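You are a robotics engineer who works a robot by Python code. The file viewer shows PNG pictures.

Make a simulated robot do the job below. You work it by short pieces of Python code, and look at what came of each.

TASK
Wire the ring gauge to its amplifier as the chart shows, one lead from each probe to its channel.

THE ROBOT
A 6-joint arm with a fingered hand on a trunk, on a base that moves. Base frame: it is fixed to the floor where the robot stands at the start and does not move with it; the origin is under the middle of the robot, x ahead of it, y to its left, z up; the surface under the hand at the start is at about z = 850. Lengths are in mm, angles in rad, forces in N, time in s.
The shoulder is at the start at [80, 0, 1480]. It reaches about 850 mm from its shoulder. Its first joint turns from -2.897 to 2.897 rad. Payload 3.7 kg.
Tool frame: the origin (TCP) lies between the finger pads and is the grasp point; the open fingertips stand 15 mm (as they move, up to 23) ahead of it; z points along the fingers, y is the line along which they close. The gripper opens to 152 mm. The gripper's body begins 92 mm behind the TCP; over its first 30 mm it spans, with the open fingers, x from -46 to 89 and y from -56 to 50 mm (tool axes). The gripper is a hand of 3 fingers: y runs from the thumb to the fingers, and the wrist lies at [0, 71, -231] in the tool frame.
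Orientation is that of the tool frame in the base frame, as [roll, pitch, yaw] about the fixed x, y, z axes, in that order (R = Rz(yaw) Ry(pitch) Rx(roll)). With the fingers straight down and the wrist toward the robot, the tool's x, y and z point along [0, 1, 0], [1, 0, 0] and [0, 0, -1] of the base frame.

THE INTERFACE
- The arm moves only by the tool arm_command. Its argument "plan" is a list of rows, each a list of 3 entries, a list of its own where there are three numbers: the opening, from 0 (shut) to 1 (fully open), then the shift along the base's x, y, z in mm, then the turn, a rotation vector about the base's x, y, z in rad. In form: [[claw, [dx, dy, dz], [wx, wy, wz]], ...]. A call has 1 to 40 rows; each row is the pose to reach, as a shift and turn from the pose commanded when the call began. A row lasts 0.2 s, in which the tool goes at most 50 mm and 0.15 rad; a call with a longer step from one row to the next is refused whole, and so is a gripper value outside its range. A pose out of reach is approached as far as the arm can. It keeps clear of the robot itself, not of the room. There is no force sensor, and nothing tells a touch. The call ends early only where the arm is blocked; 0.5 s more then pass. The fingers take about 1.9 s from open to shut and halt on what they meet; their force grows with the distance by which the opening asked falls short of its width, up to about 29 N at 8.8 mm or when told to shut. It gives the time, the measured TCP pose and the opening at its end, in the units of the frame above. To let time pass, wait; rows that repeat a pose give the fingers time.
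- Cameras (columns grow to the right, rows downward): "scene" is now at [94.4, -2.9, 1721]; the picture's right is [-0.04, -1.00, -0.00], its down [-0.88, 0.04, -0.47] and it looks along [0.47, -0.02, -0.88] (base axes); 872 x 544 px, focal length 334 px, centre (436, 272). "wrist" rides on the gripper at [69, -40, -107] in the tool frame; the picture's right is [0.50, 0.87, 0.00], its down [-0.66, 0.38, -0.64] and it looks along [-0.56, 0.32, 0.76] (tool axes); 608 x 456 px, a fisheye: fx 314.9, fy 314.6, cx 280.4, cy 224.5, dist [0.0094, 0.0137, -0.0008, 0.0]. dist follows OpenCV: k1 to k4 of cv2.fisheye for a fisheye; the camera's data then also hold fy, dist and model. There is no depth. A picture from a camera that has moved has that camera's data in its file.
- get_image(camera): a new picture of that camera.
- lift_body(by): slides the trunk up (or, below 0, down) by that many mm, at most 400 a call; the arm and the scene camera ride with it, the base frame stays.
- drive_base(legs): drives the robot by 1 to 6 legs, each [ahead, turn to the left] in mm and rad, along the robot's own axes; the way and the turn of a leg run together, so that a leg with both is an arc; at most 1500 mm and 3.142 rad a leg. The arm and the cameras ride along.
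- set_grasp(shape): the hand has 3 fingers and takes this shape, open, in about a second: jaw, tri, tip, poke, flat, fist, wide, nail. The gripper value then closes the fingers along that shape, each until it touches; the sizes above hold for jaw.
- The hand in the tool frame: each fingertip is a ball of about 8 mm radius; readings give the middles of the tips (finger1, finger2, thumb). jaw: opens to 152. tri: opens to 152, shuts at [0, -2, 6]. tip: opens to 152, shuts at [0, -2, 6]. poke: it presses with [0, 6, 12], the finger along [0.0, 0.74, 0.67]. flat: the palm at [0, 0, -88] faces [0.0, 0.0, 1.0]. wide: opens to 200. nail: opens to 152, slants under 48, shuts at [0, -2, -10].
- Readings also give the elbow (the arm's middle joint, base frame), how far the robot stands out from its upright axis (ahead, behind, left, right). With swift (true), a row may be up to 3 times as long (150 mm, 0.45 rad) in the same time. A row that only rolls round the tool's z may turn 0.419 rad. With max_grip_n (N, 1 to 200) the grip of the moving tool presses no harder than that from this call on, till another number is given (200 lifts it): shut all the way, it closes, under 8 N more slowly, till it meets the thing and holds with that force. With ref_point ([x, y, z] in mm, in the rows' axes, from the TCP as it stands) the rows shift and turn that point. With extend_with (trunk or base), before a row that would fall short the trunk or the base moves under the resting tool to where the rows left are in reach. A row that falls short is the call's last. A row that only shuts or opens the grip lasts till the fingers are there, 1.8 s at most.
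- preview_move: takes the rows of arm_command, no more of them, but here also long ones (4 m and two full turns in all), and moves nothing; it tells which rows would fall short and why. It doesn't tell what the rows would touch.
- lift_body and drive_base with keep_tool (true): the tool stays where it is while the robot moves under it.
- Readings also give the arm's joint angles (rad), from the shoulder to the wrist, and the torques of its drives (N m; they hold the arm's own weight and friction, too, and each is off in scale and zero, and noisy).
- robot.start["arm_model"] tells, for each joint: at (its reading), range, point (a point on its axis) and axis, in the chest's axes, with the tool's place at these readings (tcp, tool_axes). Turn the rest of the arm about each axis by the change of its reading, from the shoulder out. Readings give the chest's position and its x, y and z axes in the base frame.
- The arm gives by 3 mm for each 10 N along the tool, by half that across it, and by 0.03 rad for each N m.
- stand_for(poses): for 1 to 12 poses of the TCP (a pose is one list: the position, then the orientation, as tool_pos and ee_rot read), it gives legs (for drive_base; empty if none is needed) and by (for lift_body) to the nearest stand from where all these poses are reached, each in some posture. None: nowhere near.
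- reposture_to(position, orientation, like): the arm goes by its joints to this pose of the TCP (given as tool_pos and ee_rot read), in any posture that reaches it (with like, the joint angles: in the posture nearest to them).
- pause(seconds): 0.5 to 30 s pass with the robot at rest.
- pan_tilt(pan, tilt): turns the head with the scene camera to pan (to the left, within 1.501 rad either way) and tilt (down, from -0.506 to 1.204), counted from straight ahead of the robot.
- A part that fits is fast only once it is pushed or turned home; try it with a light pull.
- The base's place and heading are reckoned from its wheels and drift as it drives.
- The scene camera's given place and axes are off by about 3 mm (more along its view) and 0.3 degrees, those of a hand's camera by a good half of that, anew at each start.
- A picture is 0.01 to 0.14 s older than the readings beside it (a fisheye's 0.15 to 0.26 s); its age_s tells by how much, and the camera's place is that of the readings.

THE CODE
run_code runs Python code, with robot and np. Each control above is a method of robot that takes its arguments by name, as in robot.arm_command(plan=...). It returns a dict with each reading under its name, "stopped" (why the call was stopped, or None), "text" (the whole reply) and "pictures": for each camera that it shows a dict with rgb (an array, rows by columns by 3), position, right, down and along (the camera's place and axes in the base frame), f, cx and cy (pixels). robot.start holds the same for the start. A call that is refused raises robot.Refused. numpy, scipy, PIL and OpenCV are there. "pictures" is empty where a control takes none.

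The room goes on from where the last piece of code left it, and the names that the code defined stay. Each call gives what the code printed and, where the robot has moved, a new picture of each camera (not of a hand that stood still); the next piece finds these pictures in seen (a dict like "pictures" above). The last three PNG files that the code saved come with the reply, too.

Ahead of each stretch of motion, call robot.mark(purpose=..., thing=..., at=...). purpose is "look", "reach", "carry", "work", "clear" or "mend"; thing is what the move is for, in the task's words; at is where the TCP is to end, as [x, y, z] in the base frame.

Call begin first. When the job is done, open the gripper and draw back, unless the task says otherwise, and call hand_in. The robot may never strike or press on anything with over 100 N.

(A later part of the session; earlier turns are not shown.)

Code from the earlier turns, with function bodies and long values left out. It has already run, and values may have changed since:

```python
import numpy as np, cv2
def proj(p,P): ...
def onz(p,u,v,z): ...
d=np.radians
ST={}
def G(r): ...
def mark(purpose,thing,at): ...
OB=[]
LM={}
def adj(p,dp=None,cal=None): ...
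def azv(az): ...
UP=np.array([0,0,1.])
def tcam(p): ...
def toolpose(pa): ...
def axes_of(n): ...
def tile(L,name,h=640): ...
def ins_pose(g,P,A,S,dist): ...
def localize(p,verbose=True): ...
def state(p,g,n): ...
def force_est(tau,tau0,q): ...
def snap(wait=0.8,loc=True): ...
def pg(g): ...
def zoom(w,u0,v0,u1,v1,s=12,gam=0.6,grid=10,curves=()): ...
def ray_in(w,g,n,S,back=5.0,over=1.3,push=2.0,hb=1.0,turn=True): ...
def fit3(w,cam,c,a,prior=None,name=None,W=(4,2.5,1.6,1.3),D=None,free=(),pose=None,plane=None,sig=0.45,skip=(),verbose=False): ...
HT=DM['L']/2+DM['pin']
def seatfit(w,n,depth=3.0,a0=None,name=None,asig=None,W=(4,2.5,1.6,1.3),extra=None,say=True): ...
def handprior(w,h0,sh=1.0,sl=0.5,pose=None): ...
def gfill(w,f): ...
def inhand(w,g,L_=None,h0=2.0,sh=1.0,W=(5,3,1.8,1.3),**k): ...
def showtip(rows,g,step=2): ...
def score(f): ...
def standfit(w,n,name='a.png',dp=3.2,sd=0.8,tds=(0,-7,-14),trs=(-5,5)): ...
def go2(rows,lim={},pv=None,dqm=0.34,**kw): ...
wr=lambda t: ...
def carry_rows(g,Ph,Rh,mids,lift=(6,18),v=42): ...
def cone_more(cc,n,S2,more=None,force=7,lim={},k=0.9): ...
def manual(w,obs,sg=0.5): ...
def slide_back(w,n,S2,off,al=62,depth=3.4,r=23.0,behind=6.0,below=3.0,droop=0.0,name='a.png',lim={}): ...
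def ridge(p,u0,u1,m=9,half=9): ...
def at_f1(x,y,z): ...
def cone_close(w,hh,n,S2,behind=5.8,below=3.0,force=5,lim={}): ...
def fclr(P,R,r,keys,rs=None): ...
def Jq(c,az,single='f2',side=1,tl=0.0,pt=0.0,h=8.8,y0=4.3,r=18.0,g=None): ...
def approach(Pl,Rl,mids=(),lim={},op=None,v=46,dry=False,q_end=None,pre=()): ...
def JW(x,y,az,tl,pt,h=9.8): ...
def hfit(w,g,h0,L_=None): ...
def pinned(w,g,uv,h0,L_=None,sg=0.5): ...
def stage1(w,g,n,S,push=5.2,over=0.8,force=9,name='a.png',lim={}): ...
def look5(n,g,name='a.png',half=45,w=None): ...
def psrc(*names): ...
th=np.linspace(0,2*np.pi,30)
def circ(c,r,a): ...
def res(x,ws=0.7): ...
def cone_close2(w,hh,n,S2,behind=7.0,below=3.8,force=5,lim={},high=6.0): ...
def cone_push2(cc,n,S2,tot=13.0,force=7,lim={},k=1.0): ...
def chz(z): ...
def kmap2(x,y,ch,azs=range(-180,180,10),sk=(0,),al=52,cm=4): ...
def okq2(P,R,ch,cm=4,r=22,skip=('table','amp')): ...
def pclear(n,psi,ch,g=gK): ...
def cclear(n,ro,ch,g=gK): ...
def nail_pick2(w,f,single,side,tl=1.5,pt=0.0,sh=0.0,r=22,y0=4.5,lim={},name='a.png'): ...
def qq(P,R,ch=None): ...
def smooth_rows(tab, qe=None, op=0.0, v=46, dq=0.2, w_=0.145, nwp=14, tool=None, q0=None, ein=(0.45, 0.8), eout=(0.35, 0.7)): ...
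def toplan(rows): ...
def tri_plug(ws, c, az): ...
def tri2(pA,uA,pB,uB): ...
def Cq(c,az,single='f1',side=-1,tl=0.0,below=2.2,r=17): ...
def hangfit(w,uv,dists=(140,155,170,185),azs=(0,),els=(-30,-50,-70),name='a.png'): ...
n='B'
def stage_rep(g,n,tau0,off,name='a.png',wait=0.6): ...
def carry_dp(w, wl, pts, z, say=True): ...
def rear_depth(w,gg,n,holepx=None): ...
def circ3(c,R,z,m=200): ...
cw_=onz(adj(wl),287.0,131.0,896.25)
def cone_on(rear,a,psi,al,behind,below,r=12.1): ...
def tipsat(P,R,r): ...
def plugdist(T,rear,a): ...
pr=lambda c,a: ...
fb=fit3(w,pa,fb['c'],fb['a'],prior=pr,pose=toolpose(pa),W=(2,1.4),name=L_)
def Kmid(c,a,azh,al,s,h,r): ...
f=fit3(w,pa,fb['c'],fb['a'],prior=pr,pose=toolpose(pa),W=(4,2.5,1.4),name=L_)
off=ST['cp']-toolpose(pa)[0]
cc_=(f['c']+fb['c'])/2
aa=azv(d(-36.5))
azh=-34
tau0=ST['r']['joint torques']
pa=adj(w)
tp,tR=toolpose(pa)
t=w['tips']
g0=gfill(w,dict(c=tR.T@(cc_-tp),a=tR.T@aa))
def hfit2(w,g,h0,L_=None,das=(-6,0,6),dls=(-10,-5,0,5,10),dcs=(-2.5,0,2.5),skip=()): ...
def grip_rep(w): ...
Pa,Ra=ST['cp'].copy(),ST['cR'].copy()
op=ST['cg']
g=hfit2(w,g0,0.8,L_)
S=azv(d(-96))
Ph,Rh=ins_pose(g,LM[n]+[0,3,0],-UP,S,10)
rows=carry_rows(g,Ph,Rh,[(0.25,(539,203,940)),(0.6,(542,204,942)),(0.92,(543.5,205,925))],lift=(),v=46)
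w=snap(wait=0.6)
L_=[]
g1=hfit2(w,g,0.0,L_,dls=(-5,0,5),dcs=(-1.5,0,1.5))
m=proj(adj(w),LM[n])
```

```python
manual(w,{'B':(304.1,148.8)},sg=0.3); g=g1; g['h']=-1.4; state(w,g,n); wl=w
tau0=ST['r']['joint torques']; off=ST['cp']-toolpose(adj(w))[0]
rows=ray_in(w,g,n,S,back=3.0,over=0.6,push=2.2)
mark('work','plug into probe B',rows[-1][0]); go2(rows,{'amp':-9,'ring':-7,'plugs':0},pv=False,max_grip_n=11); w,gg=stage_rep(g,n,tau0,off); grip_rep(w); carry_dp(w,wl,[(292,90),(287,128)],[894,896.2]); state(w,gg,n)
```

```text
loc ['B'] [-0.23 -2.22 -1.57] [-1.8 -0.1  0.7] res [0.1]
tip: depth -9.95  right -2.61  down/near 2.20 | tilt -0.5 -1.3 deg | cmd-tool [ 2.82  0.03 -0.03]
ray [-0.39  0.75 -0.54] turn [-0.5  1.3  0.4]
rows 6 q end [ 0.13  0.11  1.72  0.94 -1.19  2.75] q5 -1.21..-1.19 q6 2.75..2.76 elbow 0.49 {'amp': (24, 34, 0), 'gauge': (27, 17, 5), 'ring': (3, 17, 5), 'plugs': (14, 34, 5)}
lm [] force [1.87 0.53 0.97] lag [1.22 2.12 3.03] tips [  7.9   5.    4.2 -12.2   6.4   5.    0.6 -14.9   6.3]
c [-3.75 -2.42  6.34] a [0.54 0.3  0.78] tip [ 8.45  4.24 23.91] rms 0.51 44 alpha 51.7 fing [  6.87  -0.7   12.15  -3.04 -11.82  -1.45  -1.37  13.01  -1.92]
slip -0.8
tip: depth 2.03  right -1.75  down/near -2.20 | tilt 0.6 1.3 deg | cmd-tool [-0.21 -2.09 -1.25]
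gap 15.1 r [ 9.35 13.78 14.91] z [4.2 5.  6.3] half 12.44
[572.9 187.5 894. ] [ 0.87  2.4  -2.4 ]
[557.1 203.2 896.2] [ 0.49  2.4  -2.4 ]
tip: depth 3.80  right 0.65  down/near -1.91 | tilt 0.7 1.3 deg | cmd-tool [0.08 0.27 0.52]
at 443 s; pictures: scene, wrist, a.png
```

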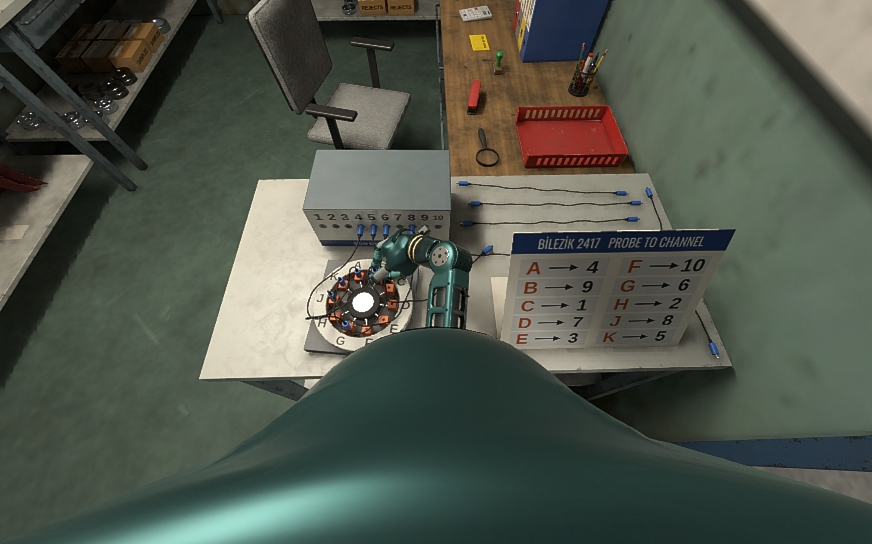

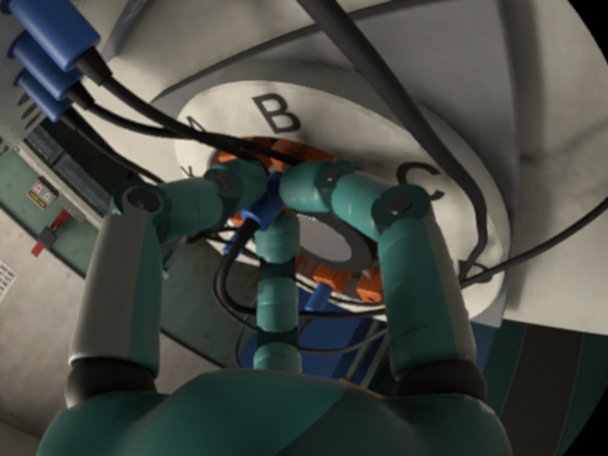

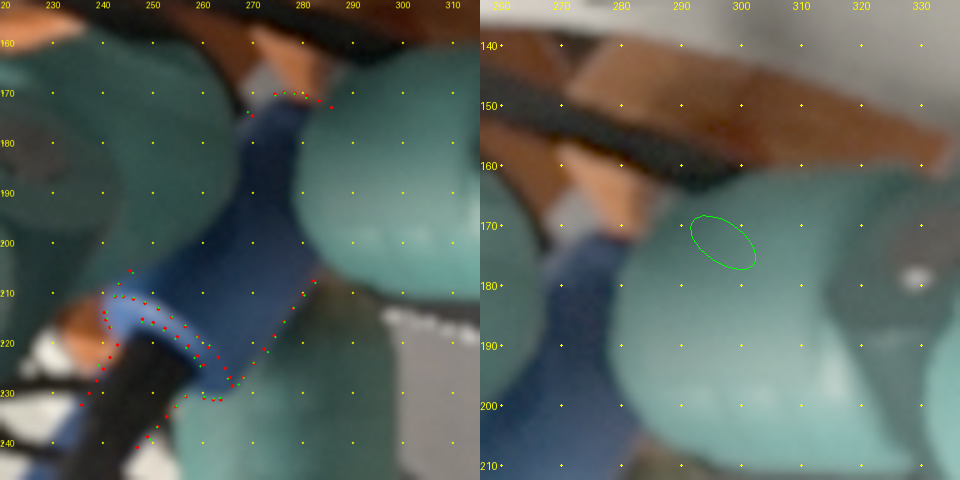

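```python
import cv2
def patchloc(w,wl,X0s,half=9.0,rng=6.0,say=True,cmin=0.8):
    # localise w against the localised picture wl from flat patches round the points X0s
    w.pop('dp',None); OB[:]=[o for o in OB if not(o[0] is w and o[1].startswith('_'))]; st=0.25
    def ortho(p,X0,hf):
        gx=np.arange(-hf,hf+1e-6,st); GX,GY=np.meshgrid(gx,gx); X=X0+np.stack([GX.ravel(),GY.ravel(),0*GX.ravel()],1); m=proj(adj(p),X).astype(np.float32)
        return cv2.remap(p['rgb'].astype(np.float32).mean(2),m[:,0].reshape(GX.shape),m[:,1].reshape(GX.shape),cv2.INTER_LINEAR)
    obs=[]
    for i,X0 in enumerate(X0s):
        X0=np.asarray(X0,float); C=cv2.matchTemplate(ortho(w,X0,half+rng),ortho(wl,X0,half),cv2.TM_CCOEFF_NORMED); iy,ix=np.unravel_index(C.argmax(),C.shape); dl=np.array([ix*st-rng,iy*st-rng,0])
        if say: print(np.round(X0,1),'corr %.2f'%C.max(),dl[:2])
        if C.max()>cmin and np.abs(dl).max()<rng-0.1: obs.append((i,X0,proj(adj(w),X0+dl)))
    for i,X0,uv in obs: LM['_%d'%i]=X0; OB.append((w,'_%d'%i,uv[0],uv[1],0.5))
    localize(w,say); OB[:]=[o for o in OB if not o[1].startswith('_')]
    for i,_,_ in obs: LM.pop('_%d'%i)
XB=onz(adj(wl),293,92,894.); XC=onz(adj(wl),428,156,894.)
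patchloc(w,wl,[XB,XC]); state(w,gg,n); m=proj(adj(w),LM[n]); ball=proj(tcam(w),gg['c']+gg['a']*(HT-2.55)); print(m,ball,proj(adj(w),cw_))
zoom(w,255,135,325,195,s=14,gam=0.38,grid=5,curves=[(proj(adj(w),circ(LM[n],2.4,UP)),(0,255,0)),(ball+5.4*np.stack([np.cos(th),np.sin(th)],1),(255,0,0))]).save('a.png')
```

```text
[571.8 187.7 894. ] corr 0.96 [2.75 2.  ]
[527.5 142.7 894. ] corr 0.70 [3.  1.5]
loc ['_0'] [-2.8  -1.04 -0.51] [-1.   0.4  0.9] res [0.29]
tip: depth 2.63  right -0.57  down/near 0.73 | tilt 0.7 1.4 deg | cmd-tool [ 2.7  -0.94 -0.65]
[291.33 169.75] [291.38 170.78] [265.91 152.78]
at 443 s; pictures: a.png
```

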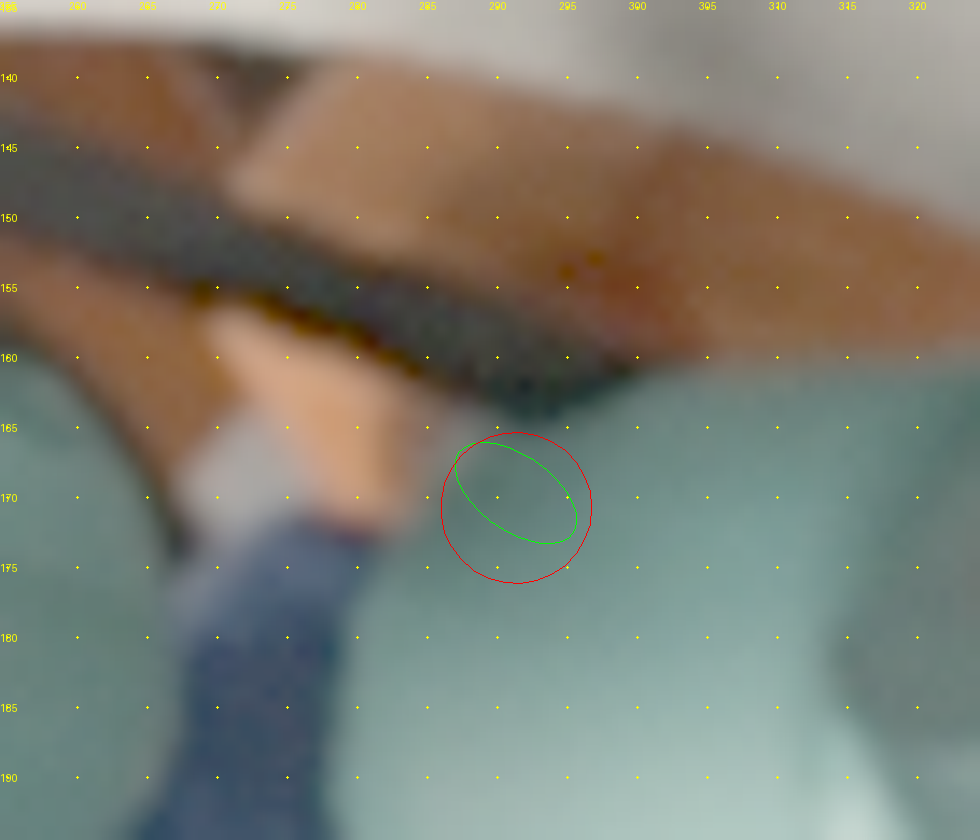

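```python
def stage_rep2(g,n,tau0,off,wl,X0s,name='a.png',wait=0.5):
    w=snap(wait=wait)
    if not [o for o in OB if o[0] is w and o[1]==n]: patchloc(w,wl,X0s,say=False)
    tp,tR=toolpose(adj(w)); L_=[]; ax,ay,nn=axes_of(n); M=np.stack([-nn,ax,ay],1)
    print('dp',w.get('dp',[0])[:3],'force',force_est(ST['r']['joint torques'],tau0,ST['q'])@M,'lag',(ST['cp']-tp-off)@M); grip_rep(w)
    h0=g.get('h',2.6)+0.3; o=[]
    for dc in (0,-1.5,-3,-5):
        pr=lambda c,a:np.r_[handprior(w,h0,1.2,0.6)(c,a),(a-g['a'])/0.06]
        o.append(fit3(w,tcam(w),g['c']+g['a']*dc,g['a'],prior=pr,W=(4,2.5,1.5),skip=('pin','ball')))
    f_=max(o,key=score); gg=gfill(w,fit3(w,tcam(w),f_['c'],f_['a'],prior=pr,W=(2,1.4),skip=('pin','ball'),name=L_)); gg['h']=g.get('h',2.6); pg(gg); print('slip %.1f'%((gg['c']-g['c'])@g['a'])); state(w,gg,n)
    m=proj(adj(w),LM[n]); L_.append(zoom(w,m[0]-40,m[1]-40,m[0]+40,m[1]+40,s=6,gam=0.45,curves=[(proj(adj(w),circ(LM[n],3,nn)),(0,255,0))])); tile(L_,name,h=480)
    return w,gg
Pa,Ra=ST['cp'].copy(),ST['cR'].copy(); e=np.array([0.4,-0.3,0])
go2([(Pa+e-UP*1.8,Ra,op),(Pa+e-UP*4.2,Ra,op)],{'amp':-9,'ring':-7,'plugs':0},pv=False); w,gg=stage_rep2(g,n,tau0,off,wl,[XB,XC])
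```

```text
rows 2 q end [ 0.13  0.11  1.7   0.94 -1.18  2.74] q5 -1.18..-1.18 q6 2.74..2.74 elbow 0.49 {'amp': (26, 34, 0), 'gauge': (23, 17, 1), 'ring': (-1, 17, 1), 'plugs': (11, 34, 1)}
dp [-0.21 -0.51 -0.55] force [ 7.48 -1.73 -0.6 ] lag [ 2.23  0.3  -0.13]
gap 14.6 r [10.26 13.78 14.91] z [3.5 5.  6.3] half 12.44
c [-3.93 -2.56  5.7 ] a [0.52 0.29 0.8 ] tip [ 7.81  3.92 23.64] rms 0.46 46 alpha 53.2 fing [  7.17  -0.89  13.28  -2.3  -11.87  -1.73  -0.71  12.96  -2.16]
slip -1.4
tip: depth 4.54  right -0.11  down/near 0.55 | tilt -1.1 1.4 deg | cmd-tool [ 2.94 -0.27 -2.26]
at 444 s; pictures: scene, wrist, a.png
```

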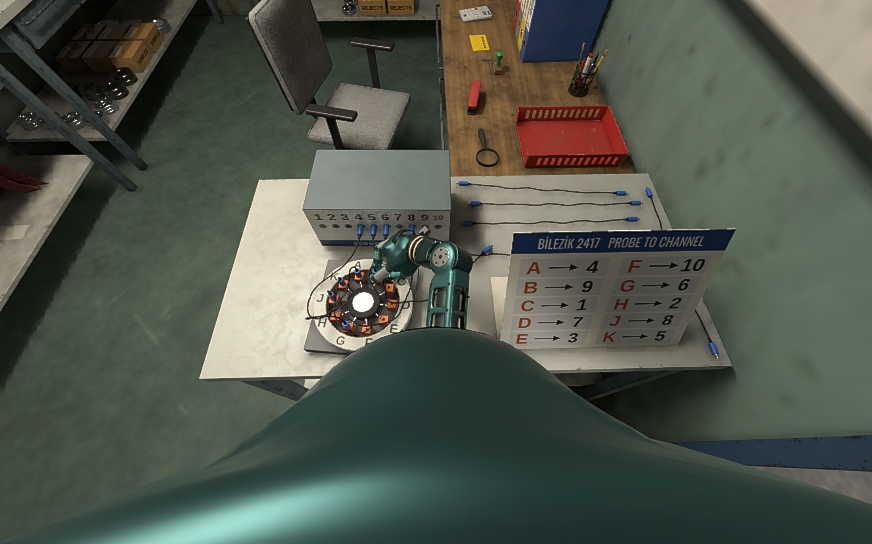

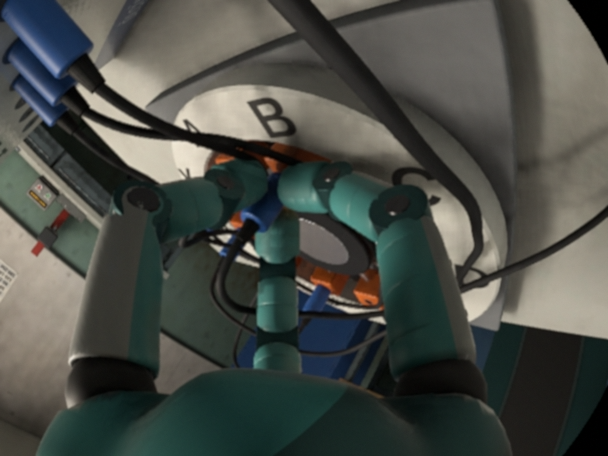

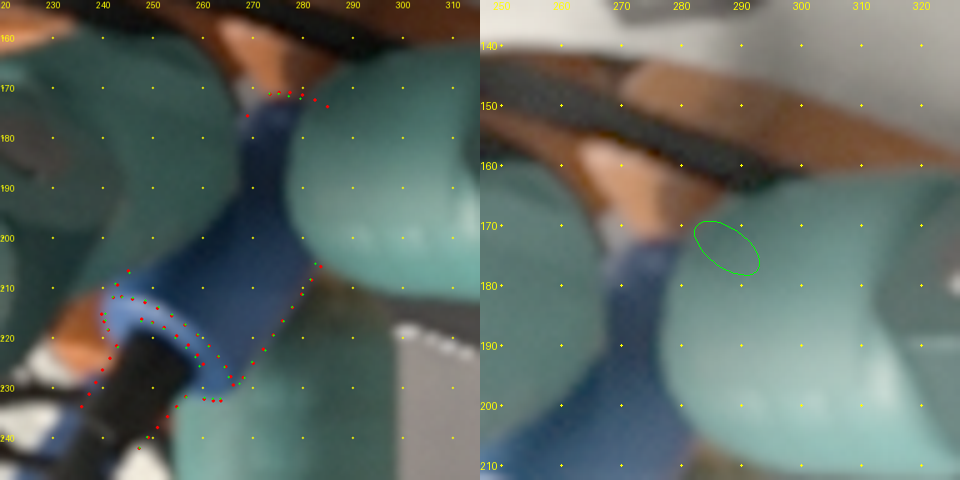

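```python
Pa,Ra=ST['cp'].copy(),ST['cR'].copy(); e=np.array([-0.2,0.0,0])
go2([(Pa+e-UP*1.5,Ra,op),(Pa+e-UP*3.0,Ra,op)],{'amp':-9,'ring':-7,'plugs':0},pv=False); w,gg=stage_rep2(g,n,tau0,off,wl,[XB,XC])
```

```text
rows 2 q end [ 0.13  0.11  1.7   0.94 -1.18  2.73] q5 -1.18..-1.18 q6 2.73..2.73 elbow 0.49 {'amp': (26, 34, 0), 'gauge': (20, 17, 1), 'ring': (-4, 17, 1), 'plugs': (9, 34, 1)}
dp [-1.13 -0.27 -0.09] force [ 9.02  0.18 -0.31] lag [ 3.71  0.83 -0.14]
gap 14.6 r [10.26 13.78 15.11] z [3.5 5.  4.7] half 12.26
c [-4.16 -2.61  5.68] a [0.52 0.29 0.8 ] tip [ 7.56  3.91 23.63] rms 0.46 45 alpha 53.2 fing [  7.31  -0.8   13.44  -2.13 -11.8   -1.57  -2.45  12.72  -1.81]
slip -1.6
tip: depth 5.88  right -0.88  down/near 0.80 | tilt -1.3 1.4 deg | cmd-tool [ 2.95 -0.8  -3.74]
at 445 s; pictures: scene, wrist, a.png
```

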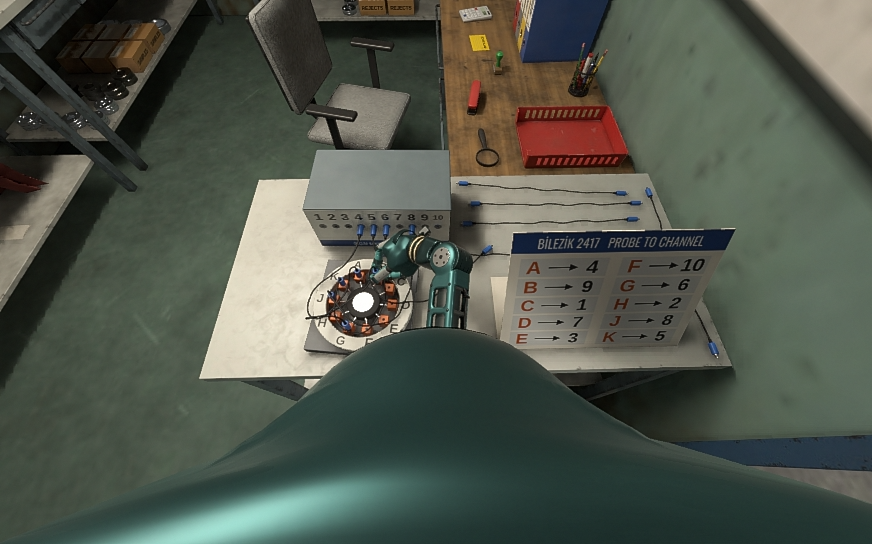

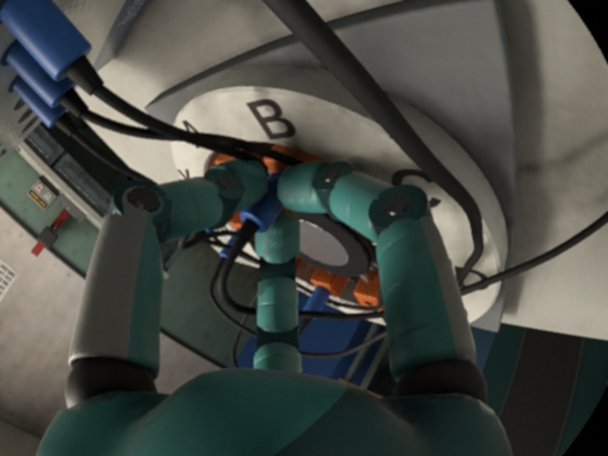

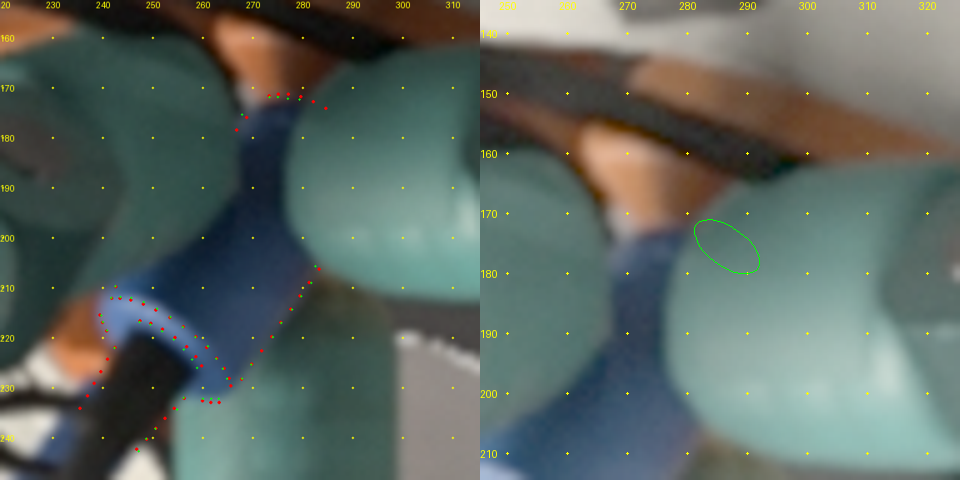

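```python
S2=azv(d(-92)); w,hh=slide_back(w,n,S2,off,depth=5.5,r=21.5,lim={'plugs':0}); patchloc(w,wl,[XB,XC]); hh=standfit(w,n,'a.png',dp=5.5,sd=1.0)
```

```text
rows 4 q end [ 0.04  0.15  1.84  0.75 -1.29  2.81] q5 -1.29..-1.19 q6 2.78..2.83 elbow 0.49 {'amp': (21, 34, 3), 'gauge': (19, 17, 0), 'ring': (-5, 17, 0), 'plugs': (14, 34, 0)}
B: tip depth 4.4 right -0.0 down -0.3; tilt right 6.6 down -5.6; rms 0.49 n 53 [0.7 1.1]
cmd-tool [ 1.8  -1.07  0.48] rear off [-4.08  3.09] fingers from rear (in,right,down) [ 10.09  26.58  -3.78  -6.7   -4.98  14.63  -7.16  -3.77 -23.85]
tips [ 21.7  11.8   6.9 -18.5  11.3   6.4   0.3 -22.3   6. ]
[571.8 187.7 894. ] corr 0.98 [0.5  1.25]
[527.5 142.7 894. ] corr 0.96 [0.5  1.25]
loc ['_0', '_1'] [-0.41 -1.05 -0.03] [-0.8  0.5  0.6] res [0.07 0.13]
B: tip depth 4.4 right 0.2 down 0.0; tilt right 4.9 down -5.9; rms 0.40 n 56 [0.7 1.1]
cmd-tool [2.3  0.08 0.56] rear off [-2.81  3.6 ] fingers from rear (in,right,down) [ 10.23  26.47  -3.8   -6.54  -5.09  14.62  -6.99  -3.91 -23.86]
at 447 s; pictures: scene, wrist, a.png
```

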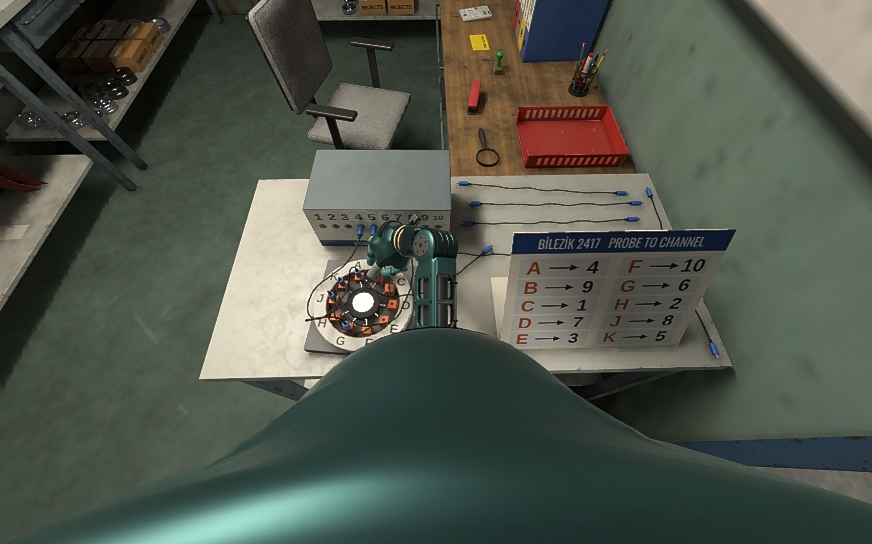

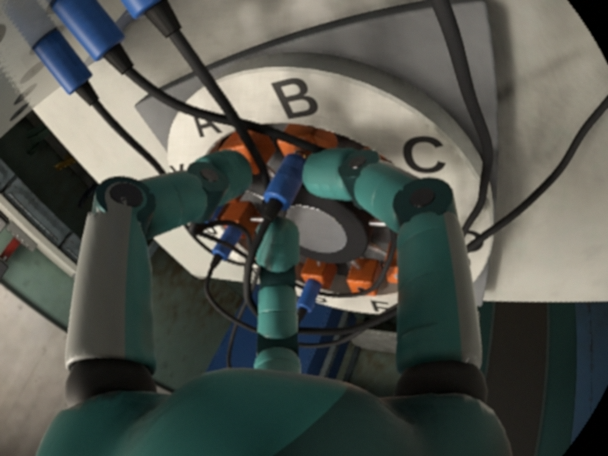

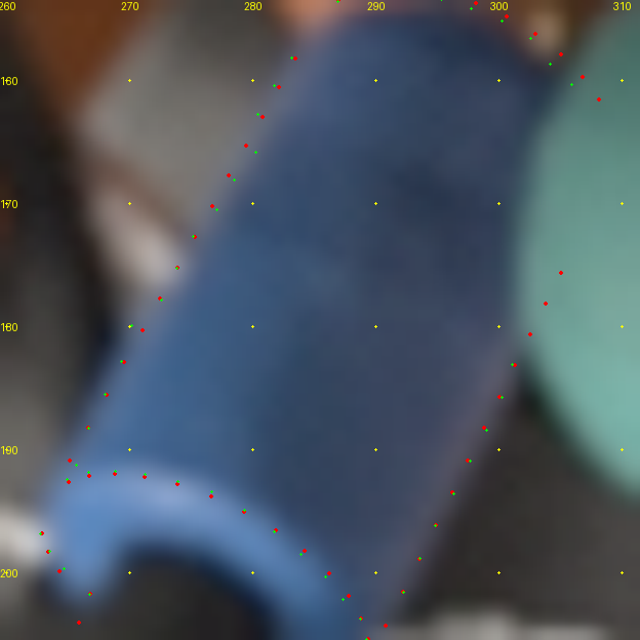

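```python
print(n,S2,{k:(np.round(v,2) if not isinstance(v,(dict,list)) else '') for k,v in hh.items()})
print(ST['cp'],ST['r']['opening'] if 'opening' in ST['r'] else ST['r'].keys())
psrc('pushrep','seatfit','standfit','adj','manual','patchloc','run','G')
L_=[]; hh2=seatfit(w,n,hh['depth'],a0=hh['a'],asig=4,name=L_,W=(2,1.4)); tile(L_,'a.png')
```

```text
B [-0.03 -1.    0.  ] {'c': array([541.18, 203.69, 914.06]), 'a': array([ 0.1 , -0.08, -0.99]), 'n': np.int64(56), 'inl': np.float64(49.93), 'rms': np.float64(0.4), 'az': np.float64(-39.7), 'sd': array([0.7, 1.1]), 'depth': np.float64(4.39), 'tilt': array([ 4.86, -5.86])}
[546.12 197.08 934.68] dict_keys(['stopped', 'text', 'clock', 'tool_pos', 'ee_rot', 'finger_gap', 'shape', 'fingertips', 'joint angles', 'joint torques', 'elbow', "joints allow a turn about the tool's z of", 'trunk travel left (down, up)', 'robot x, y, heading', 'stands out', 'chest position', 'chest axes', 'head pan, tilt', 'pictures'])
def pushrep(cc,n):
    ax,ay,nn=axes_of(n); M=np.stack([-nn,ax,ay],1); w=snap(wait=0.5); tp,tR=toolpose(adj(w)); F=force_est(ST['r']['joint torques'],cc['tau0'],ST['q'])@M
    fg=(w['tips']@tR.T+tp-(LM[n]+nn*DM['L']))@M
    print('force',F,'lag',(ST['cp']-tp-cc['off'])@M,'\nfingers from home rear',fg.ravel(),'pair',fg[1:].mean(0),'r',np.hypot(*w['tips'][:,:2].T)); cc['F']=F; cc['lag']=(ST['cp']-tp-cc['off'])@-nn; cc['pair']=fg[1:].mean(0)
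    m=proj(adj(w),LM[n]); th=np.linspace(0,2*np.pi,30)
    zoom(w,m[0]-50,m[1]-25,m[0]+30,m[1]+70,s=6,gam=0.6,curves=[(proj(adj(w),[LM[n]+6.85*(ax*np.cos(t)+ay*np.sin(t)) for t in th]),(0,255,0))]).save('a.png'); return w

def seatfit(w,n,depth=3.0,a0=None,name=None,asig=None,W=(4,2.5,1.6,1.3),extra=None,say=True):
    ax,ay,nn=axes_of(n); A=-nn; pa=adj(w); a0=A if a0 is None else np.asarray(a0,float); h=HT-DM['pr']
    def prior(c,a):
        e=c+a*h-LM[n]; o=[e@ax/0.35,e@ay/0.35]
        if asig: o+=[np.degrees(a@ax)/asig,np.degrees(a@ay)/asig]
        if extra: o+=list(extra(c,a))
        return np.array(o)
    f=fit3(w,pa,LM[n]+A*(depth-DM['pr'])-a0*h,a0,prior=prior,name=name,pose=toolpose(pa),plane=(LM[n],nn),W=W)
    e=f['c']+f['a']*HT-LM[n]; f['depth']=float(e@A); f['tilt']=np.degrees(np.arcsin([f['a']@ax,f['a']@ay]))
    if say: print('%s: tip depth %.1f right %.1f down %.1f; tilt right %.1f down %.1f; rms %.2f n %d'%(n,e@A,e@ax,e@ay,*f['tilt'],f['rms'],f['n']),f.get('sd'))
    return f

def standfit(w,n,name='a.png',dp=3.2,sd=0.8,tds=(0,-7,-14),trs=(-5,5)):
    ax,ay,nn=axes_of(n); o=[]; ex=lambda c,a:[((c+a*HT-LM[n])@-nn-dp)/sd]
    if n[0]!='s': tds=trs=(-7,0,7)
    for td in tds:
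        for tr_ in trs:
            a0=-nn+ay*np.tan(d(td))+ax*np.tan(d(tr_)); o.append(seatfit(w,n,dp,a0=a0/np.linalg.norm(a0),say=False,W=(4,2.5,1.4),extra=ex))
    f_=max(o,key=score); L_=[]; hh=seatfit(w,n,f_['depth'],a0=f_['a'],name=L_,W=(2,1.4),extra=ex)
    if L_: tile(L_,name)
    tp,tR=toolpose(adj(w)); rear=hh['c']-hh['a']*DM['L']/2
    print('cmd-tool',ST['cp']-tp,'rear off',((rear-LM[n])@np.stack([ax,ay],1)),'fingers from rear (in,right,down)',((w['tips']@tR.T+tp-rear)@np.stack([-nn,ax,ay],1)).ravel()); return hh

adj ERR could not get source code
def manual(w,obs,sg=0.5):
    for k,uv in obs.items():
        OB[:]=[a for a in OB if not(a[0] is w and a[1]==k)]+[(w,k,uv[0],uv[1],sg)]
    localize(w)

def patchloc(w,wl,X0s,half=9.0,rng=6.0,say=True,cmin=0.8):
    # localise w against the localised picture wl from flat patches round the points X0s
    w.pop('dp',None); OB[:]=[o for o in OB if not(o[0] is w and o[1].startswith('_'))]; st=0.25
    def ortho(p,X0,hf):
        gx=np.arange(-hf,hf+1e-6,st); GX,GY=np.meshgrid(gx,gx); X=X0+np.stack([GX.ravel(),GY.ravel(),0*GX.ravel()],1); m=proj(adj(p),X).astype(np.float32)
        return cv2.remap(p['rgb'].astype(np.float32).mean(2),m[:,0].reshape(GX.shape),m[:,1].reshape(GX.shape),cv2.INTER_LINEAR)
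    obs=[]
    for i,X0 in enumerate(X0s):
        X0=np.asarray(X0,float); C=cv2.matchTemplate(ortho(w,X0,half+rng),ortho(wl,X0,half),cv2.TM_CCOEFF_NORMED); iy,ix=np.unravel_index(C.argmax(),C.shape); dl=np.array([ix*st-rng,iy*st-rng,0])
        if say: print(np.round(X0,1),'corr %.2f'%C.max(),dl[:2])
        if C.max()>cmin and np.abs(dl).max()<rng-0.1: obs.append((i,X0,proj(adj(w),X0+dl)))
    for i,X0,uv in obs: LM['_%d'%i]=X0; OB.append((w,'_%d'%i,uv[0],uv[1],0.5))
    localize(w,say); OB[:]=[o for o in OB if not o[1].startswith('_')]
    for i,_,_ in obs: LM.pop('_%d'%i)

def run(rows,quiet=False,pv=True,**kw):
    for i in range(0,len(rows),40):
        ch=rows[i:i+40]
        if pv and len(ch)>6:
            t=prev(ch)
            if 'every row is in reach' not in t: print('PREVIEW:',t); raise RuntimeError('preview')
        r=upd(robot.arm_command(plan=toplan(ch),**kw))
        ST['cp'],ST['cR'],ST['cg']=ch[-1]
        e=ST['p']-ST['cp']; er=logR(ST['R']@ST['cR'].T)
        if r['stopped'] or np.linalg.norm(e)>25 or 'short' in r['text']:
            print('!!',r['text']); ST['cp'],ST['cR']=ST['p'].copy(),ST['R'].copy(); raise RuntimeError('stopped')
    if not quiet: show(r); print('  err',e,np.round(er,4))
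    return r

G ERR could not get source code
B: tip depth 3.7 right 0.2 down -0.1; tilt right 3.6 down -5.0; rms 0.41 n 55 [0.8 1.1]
at 447 s; pictures: a.png
```

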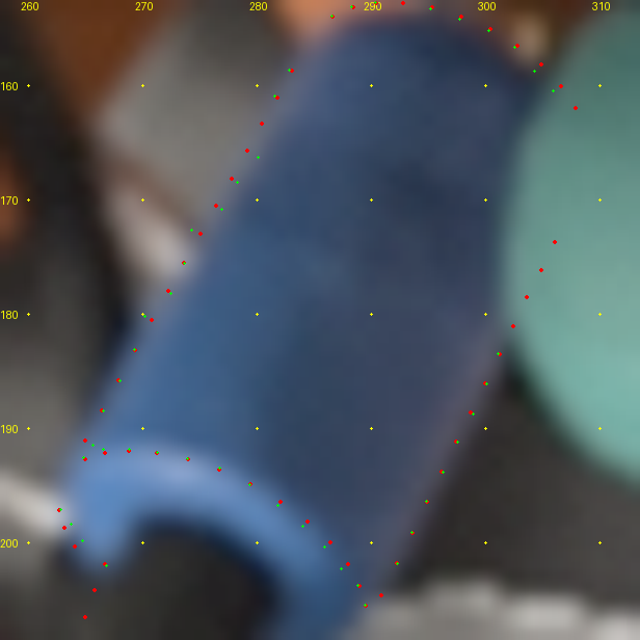

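```python
zoom(w,170,90,400,300,s=5,gam=0.7).save('a.png')
tp,tR=toolpose(adj(w)); print(tp,tR, w['tips']@tR.T+tp)
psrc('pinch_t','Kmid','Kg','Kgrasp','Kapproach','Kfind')
```

```text
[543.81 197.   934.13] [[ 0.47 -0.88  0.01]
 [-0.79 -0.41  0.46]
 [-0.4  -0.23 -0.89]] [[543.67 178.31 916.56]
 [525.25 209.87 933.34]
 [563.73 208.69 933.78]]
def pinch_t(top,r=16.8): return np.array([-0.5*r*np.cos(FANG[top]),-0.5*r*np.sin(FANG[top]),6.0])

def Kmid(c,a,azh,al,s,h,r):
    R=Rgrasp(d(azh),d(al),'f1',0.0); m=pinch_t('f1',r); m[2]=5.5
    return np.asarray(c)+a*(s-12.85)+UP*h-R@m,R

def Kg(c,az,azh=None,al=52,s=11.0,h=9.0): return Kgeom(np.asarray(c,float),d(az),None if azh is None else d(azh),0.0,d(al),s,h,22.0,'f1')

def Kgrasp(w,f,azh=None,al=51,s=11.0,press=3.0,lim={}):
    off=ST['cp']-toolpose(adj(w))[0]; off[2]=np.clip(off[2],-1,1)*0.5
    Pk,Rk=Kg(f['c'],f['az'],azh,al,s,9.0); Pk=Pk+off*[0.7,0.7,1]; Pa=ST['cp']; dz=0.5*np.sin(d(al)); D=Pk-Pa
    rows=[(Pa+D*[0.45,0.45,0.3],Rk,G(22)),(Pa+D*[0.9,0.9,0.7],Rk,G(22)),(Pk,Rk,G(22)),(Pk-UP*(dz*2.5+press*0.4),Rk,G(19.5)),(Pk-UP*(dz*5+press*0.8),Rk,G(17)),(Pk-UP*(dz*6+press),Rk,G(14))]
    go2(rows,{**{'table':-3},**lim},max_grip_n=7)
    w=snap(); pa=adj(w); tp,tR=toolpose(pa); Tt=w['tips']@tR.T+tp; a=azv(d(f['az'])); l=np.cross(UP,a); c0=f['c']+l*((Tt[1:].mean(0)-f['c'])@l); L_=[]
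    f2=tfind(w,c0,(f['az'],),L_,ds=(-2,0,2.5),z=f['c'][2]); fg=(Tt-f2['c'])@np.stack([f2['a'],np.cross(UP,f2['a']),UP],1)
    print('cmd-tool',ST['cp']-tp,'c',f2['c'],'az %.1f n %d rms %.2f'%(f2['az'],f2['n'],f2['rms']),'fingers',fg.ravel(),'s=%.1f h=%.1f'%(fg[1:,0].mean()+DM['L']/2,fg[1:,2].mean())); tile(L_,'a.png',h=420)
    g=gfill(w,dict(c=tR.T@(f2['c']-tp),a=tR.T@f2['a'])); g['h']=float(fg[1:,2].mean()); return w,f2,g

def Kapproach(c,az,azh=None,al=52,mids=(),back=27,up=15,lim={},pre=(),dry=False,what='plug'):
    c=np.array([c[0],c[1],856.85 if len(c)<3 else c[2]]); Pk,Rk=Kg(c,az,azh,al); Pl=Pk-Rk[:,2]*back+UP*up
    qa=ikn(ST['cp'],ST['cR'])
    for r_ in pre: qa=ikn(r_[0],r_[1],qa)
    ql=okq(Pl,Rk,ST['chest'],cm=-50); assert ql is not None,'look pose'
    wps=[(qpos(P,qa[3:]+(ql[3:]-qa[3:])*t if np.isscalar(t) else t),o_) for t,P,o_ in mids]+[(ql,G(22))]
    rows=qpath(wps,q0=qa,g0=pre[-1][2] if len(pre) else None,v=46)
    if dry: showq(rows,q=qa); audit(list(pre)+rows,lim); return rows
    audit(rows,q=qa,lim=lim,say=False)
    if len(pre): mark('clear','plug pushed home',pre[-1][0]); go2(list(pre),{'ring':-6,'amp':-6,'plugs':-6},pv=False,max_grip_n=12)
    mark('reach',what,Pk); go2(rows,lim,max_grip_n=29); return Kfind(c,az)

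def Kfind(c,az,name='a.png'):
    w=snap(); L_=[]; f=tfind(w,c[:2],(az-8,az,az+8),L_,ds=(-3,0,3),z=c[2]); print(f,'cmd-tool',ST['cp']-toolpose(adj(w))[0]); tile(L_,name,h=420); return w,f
at 447 s; pictures: a.png
```

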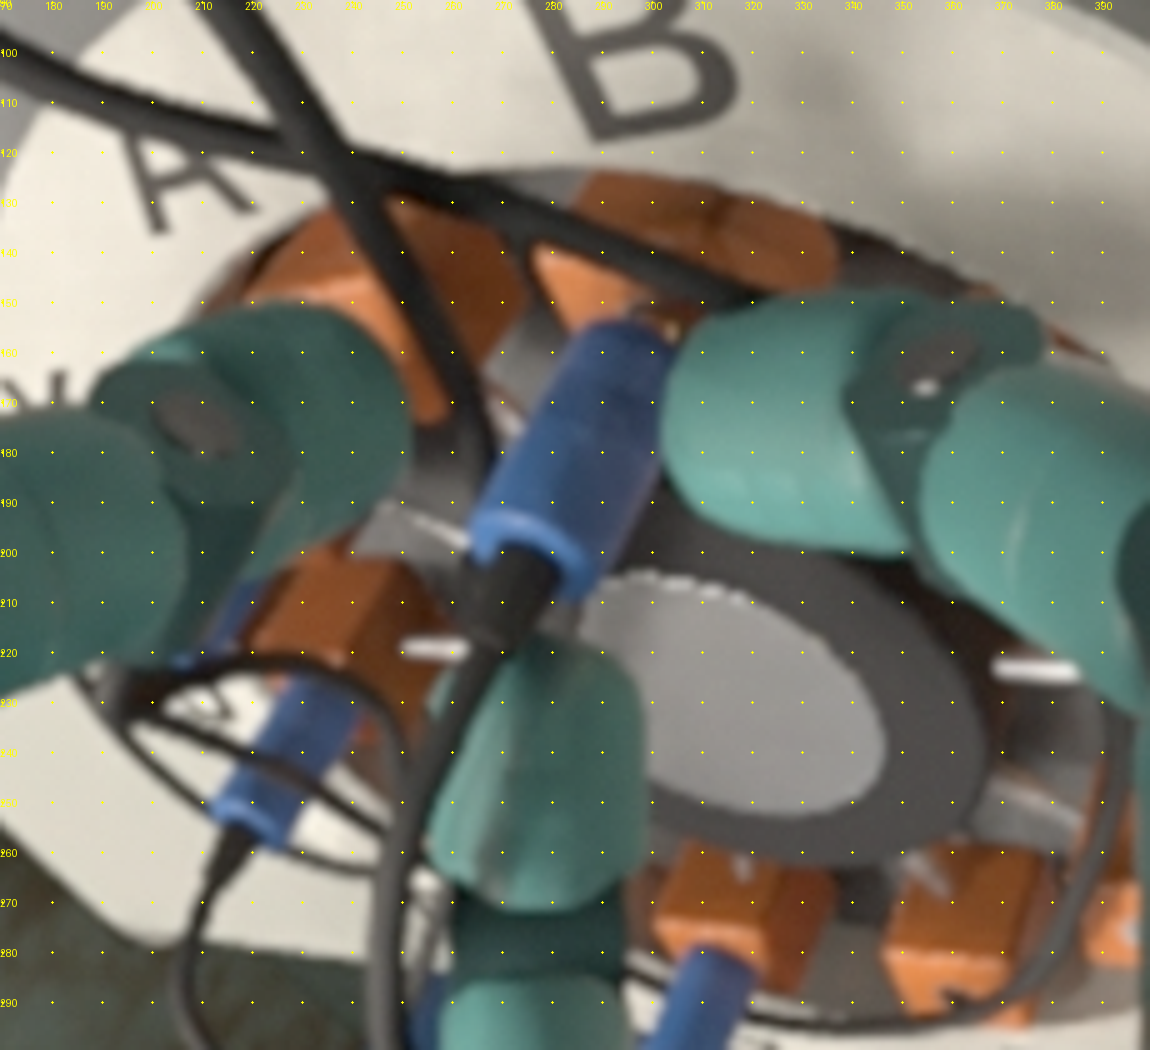

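```python
mark('work','plug into probe B',LM['B']+UP*28)
cc=cone_close2(w,hh,n,S2)
print(cc['ok'],cc['e'])
w2=snap(); zoom(w2,200,110,380,280,s=5,gam=0.7).save('a.png')
```

```text
shift [-1.5  -4.42  4.82]
rows 4 q end [ 0.03  0.13  1.86  0.74 -1.29  2.82] q5 -1.31..-1.29 q6 2.82..2.84 elbow 0.51 {'amp': (27, 34, 1), 'ring': (21, 17, 2), 'plugs': (22, 22, 2)}
closed r [14.29  9.95 13.  ] z [5.5 3.9 5.2]
True [ 4.24 -5.72  0.  ]
at 449 s; pictures: scene, wrist, a.png
```

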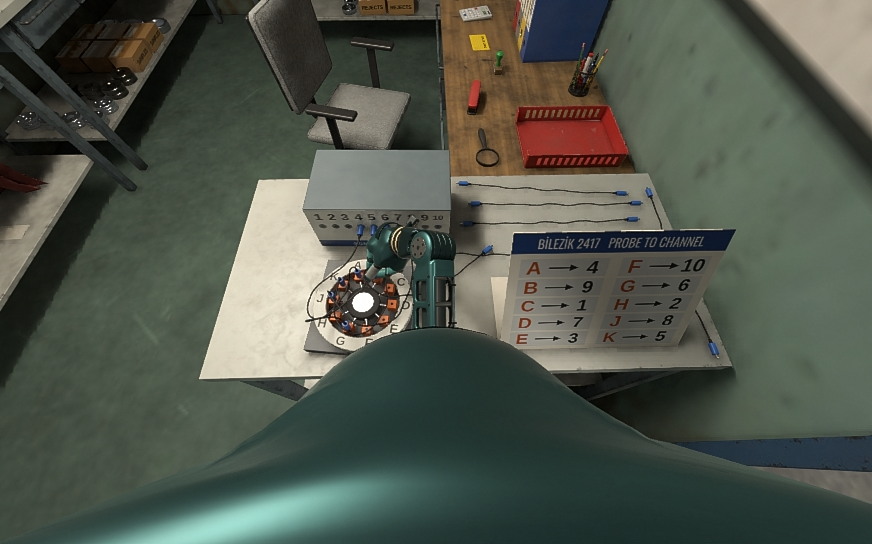

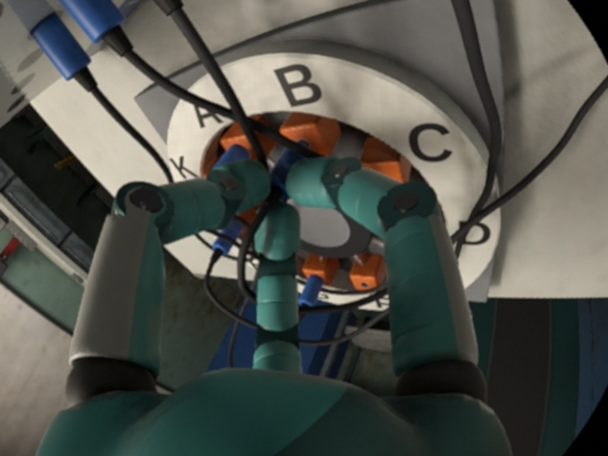

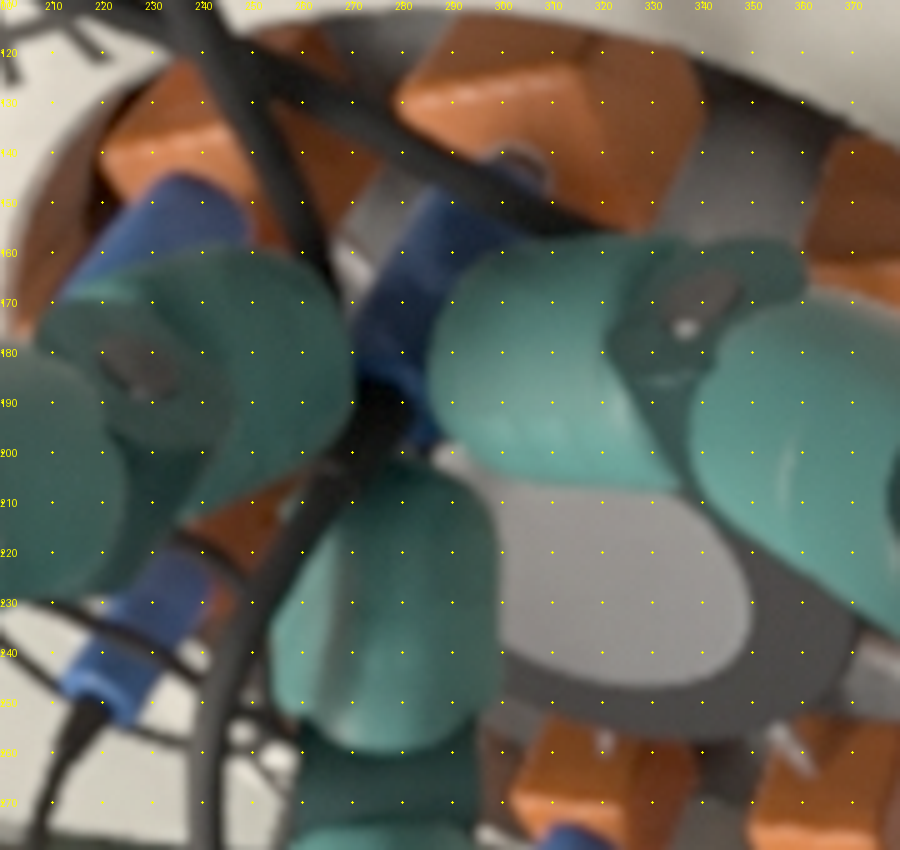

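```python
patchloc(w2,wl,[XB,XC])
hh2=standfit(w2,n,'b.png')
tp,tR=toolpose(adj(w2)); print(w2['tips']@tR.T+tp-LM['B'])
th=np.linspace(0,2*np.pi,30); cur=[(proj(adj(w2),[LM[n]+UP*z_+6.85*np.array([np.cos(t),np.sin(t),0]) for t in th]),(0,255,0)) for z_ in (0,5.5,31)]
zoom(w2,240,120,340,220,s=9,gam=0.6,curves=cur).save('a.png')
```

```text
[571.8 187.7 894. ] corr 1.00 [1.5 2. ]
[527.5 142.7 894. ] corr 0.98 [1.75 2.  ]
loc ['_0', '_1'] [-1.33 -1.89  0.15] [-0.9  1.1  0.5] res [0.1  0.24]
B: tip depth 3.6 right 0.4 down -0.3; tilt right 7.4 down -6.4; rms 0.66 n 21 [0.9 1.6]
cmd-tool [2.48 0.19 0.64] rear off [-4.2   3.64] fingers from rear (in,right,down) [  3.37  14.96   1.36  -6.99  -1.65   9.41  -6.59  -3.05 -10.44]
[[ -5.   -10.76  27.8 ]
 [-13.05   5.85  38.16]
 [  6.8    7.25  37.77]]
at 449 s; pictures: b.png, a.png
```

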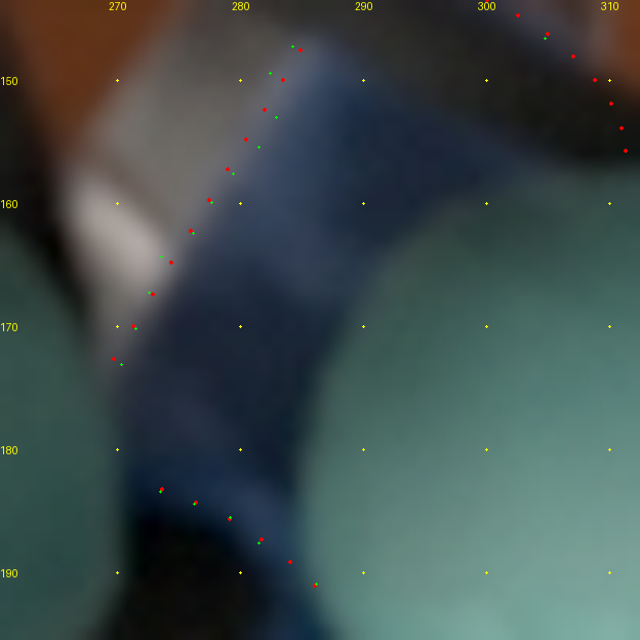

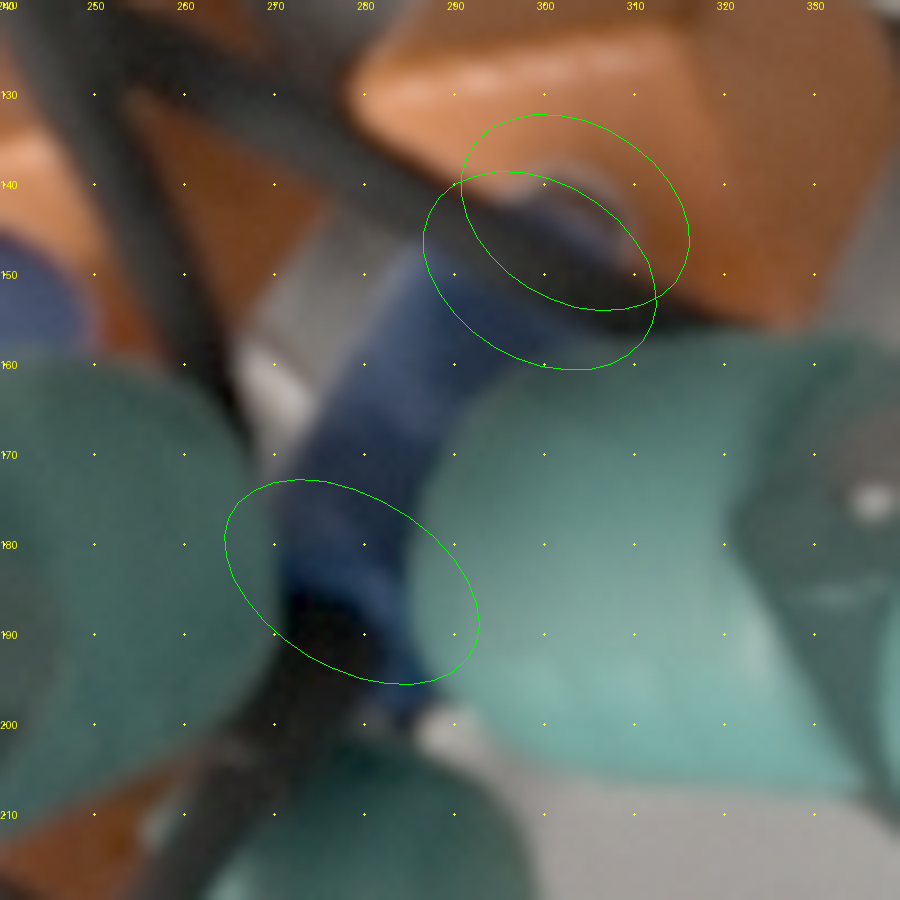

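```python
w3=cone_push2(cc,n,S2,tot=13,k=0.9,lim={'plugs':-3})
```

```text
rows 5 q end [ 0.05  0.13  1.81  0.76 -1.27  2.77] q5 -1.29..-1.27 q6 2.77..2.81 elbow 0.51 {'amp': (22, 34, 2), 'ring': (9, 17, 4), 'plugs': (25, 22, 0)}
force [13.81  0.47 -2.32] lag [6.94 1.28 1.13] 
fingers from home rear [  0.58  12.5    0.67  -6.3   -0.47   8.41  -6.13  -2.41 -10.13] pair [-6.22 -1.44 -0.86] r [10.3   9.04 12.2 ]
at 450 s; pictures: scene, wrist, a.png
```

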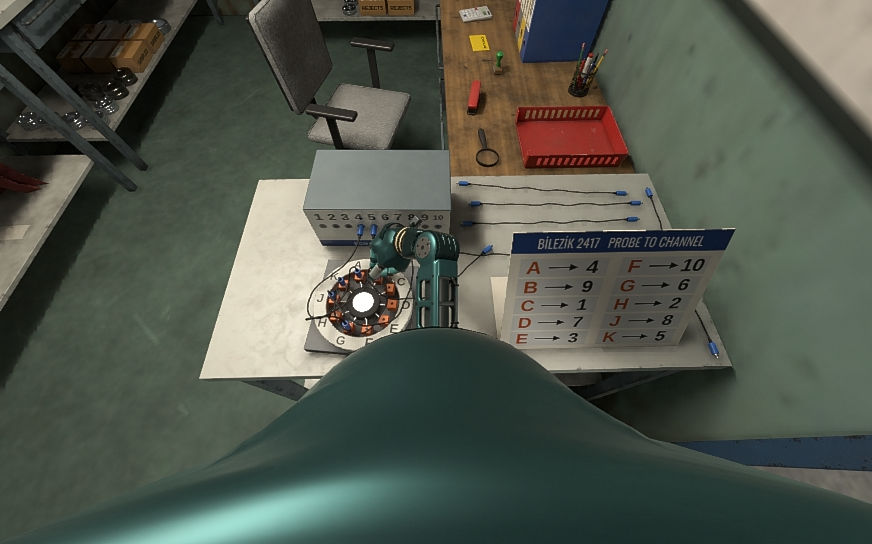

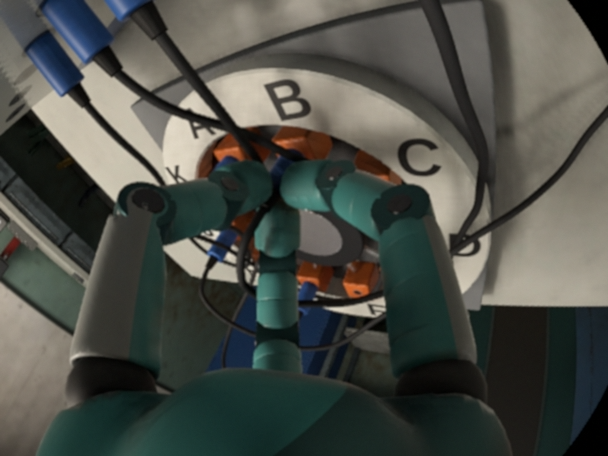

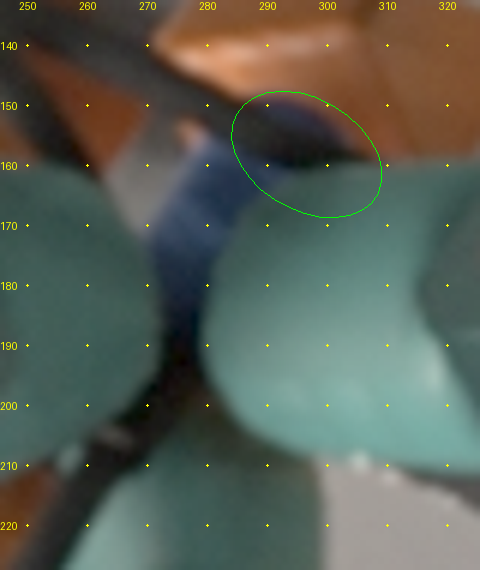

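```python
w3=cone_more(cc,n,S2,more=4.2,k=0.6,lim={'plugs':-3})
```

```text
more 4.2 side [0.15 0.49]
rows 2 q end [ 0.04  0.13  1.8   0.76 -1.25  2.76] q5 -1.26..-1.25 q6 2.76..2.77 elbow 0.51 {'amp': (24, 34, 0), 'gauge': (29, 17, 1), 'ring': (5, 17, 1), 'plugs': (26, 22, 0)}
force [20.52  0.48 -2.01] lag [10.23  0.64  1.79] 
fingers from home rear [  1.49  13.29   0.46  -5.35   0.31   8.23  -5.27  -1.62 -10.31] pair [-5.31 -0.65 -1.04] r [10.3   9.04 12.2 ]
at 451 s; pictures: scene, wrist, a.png
```

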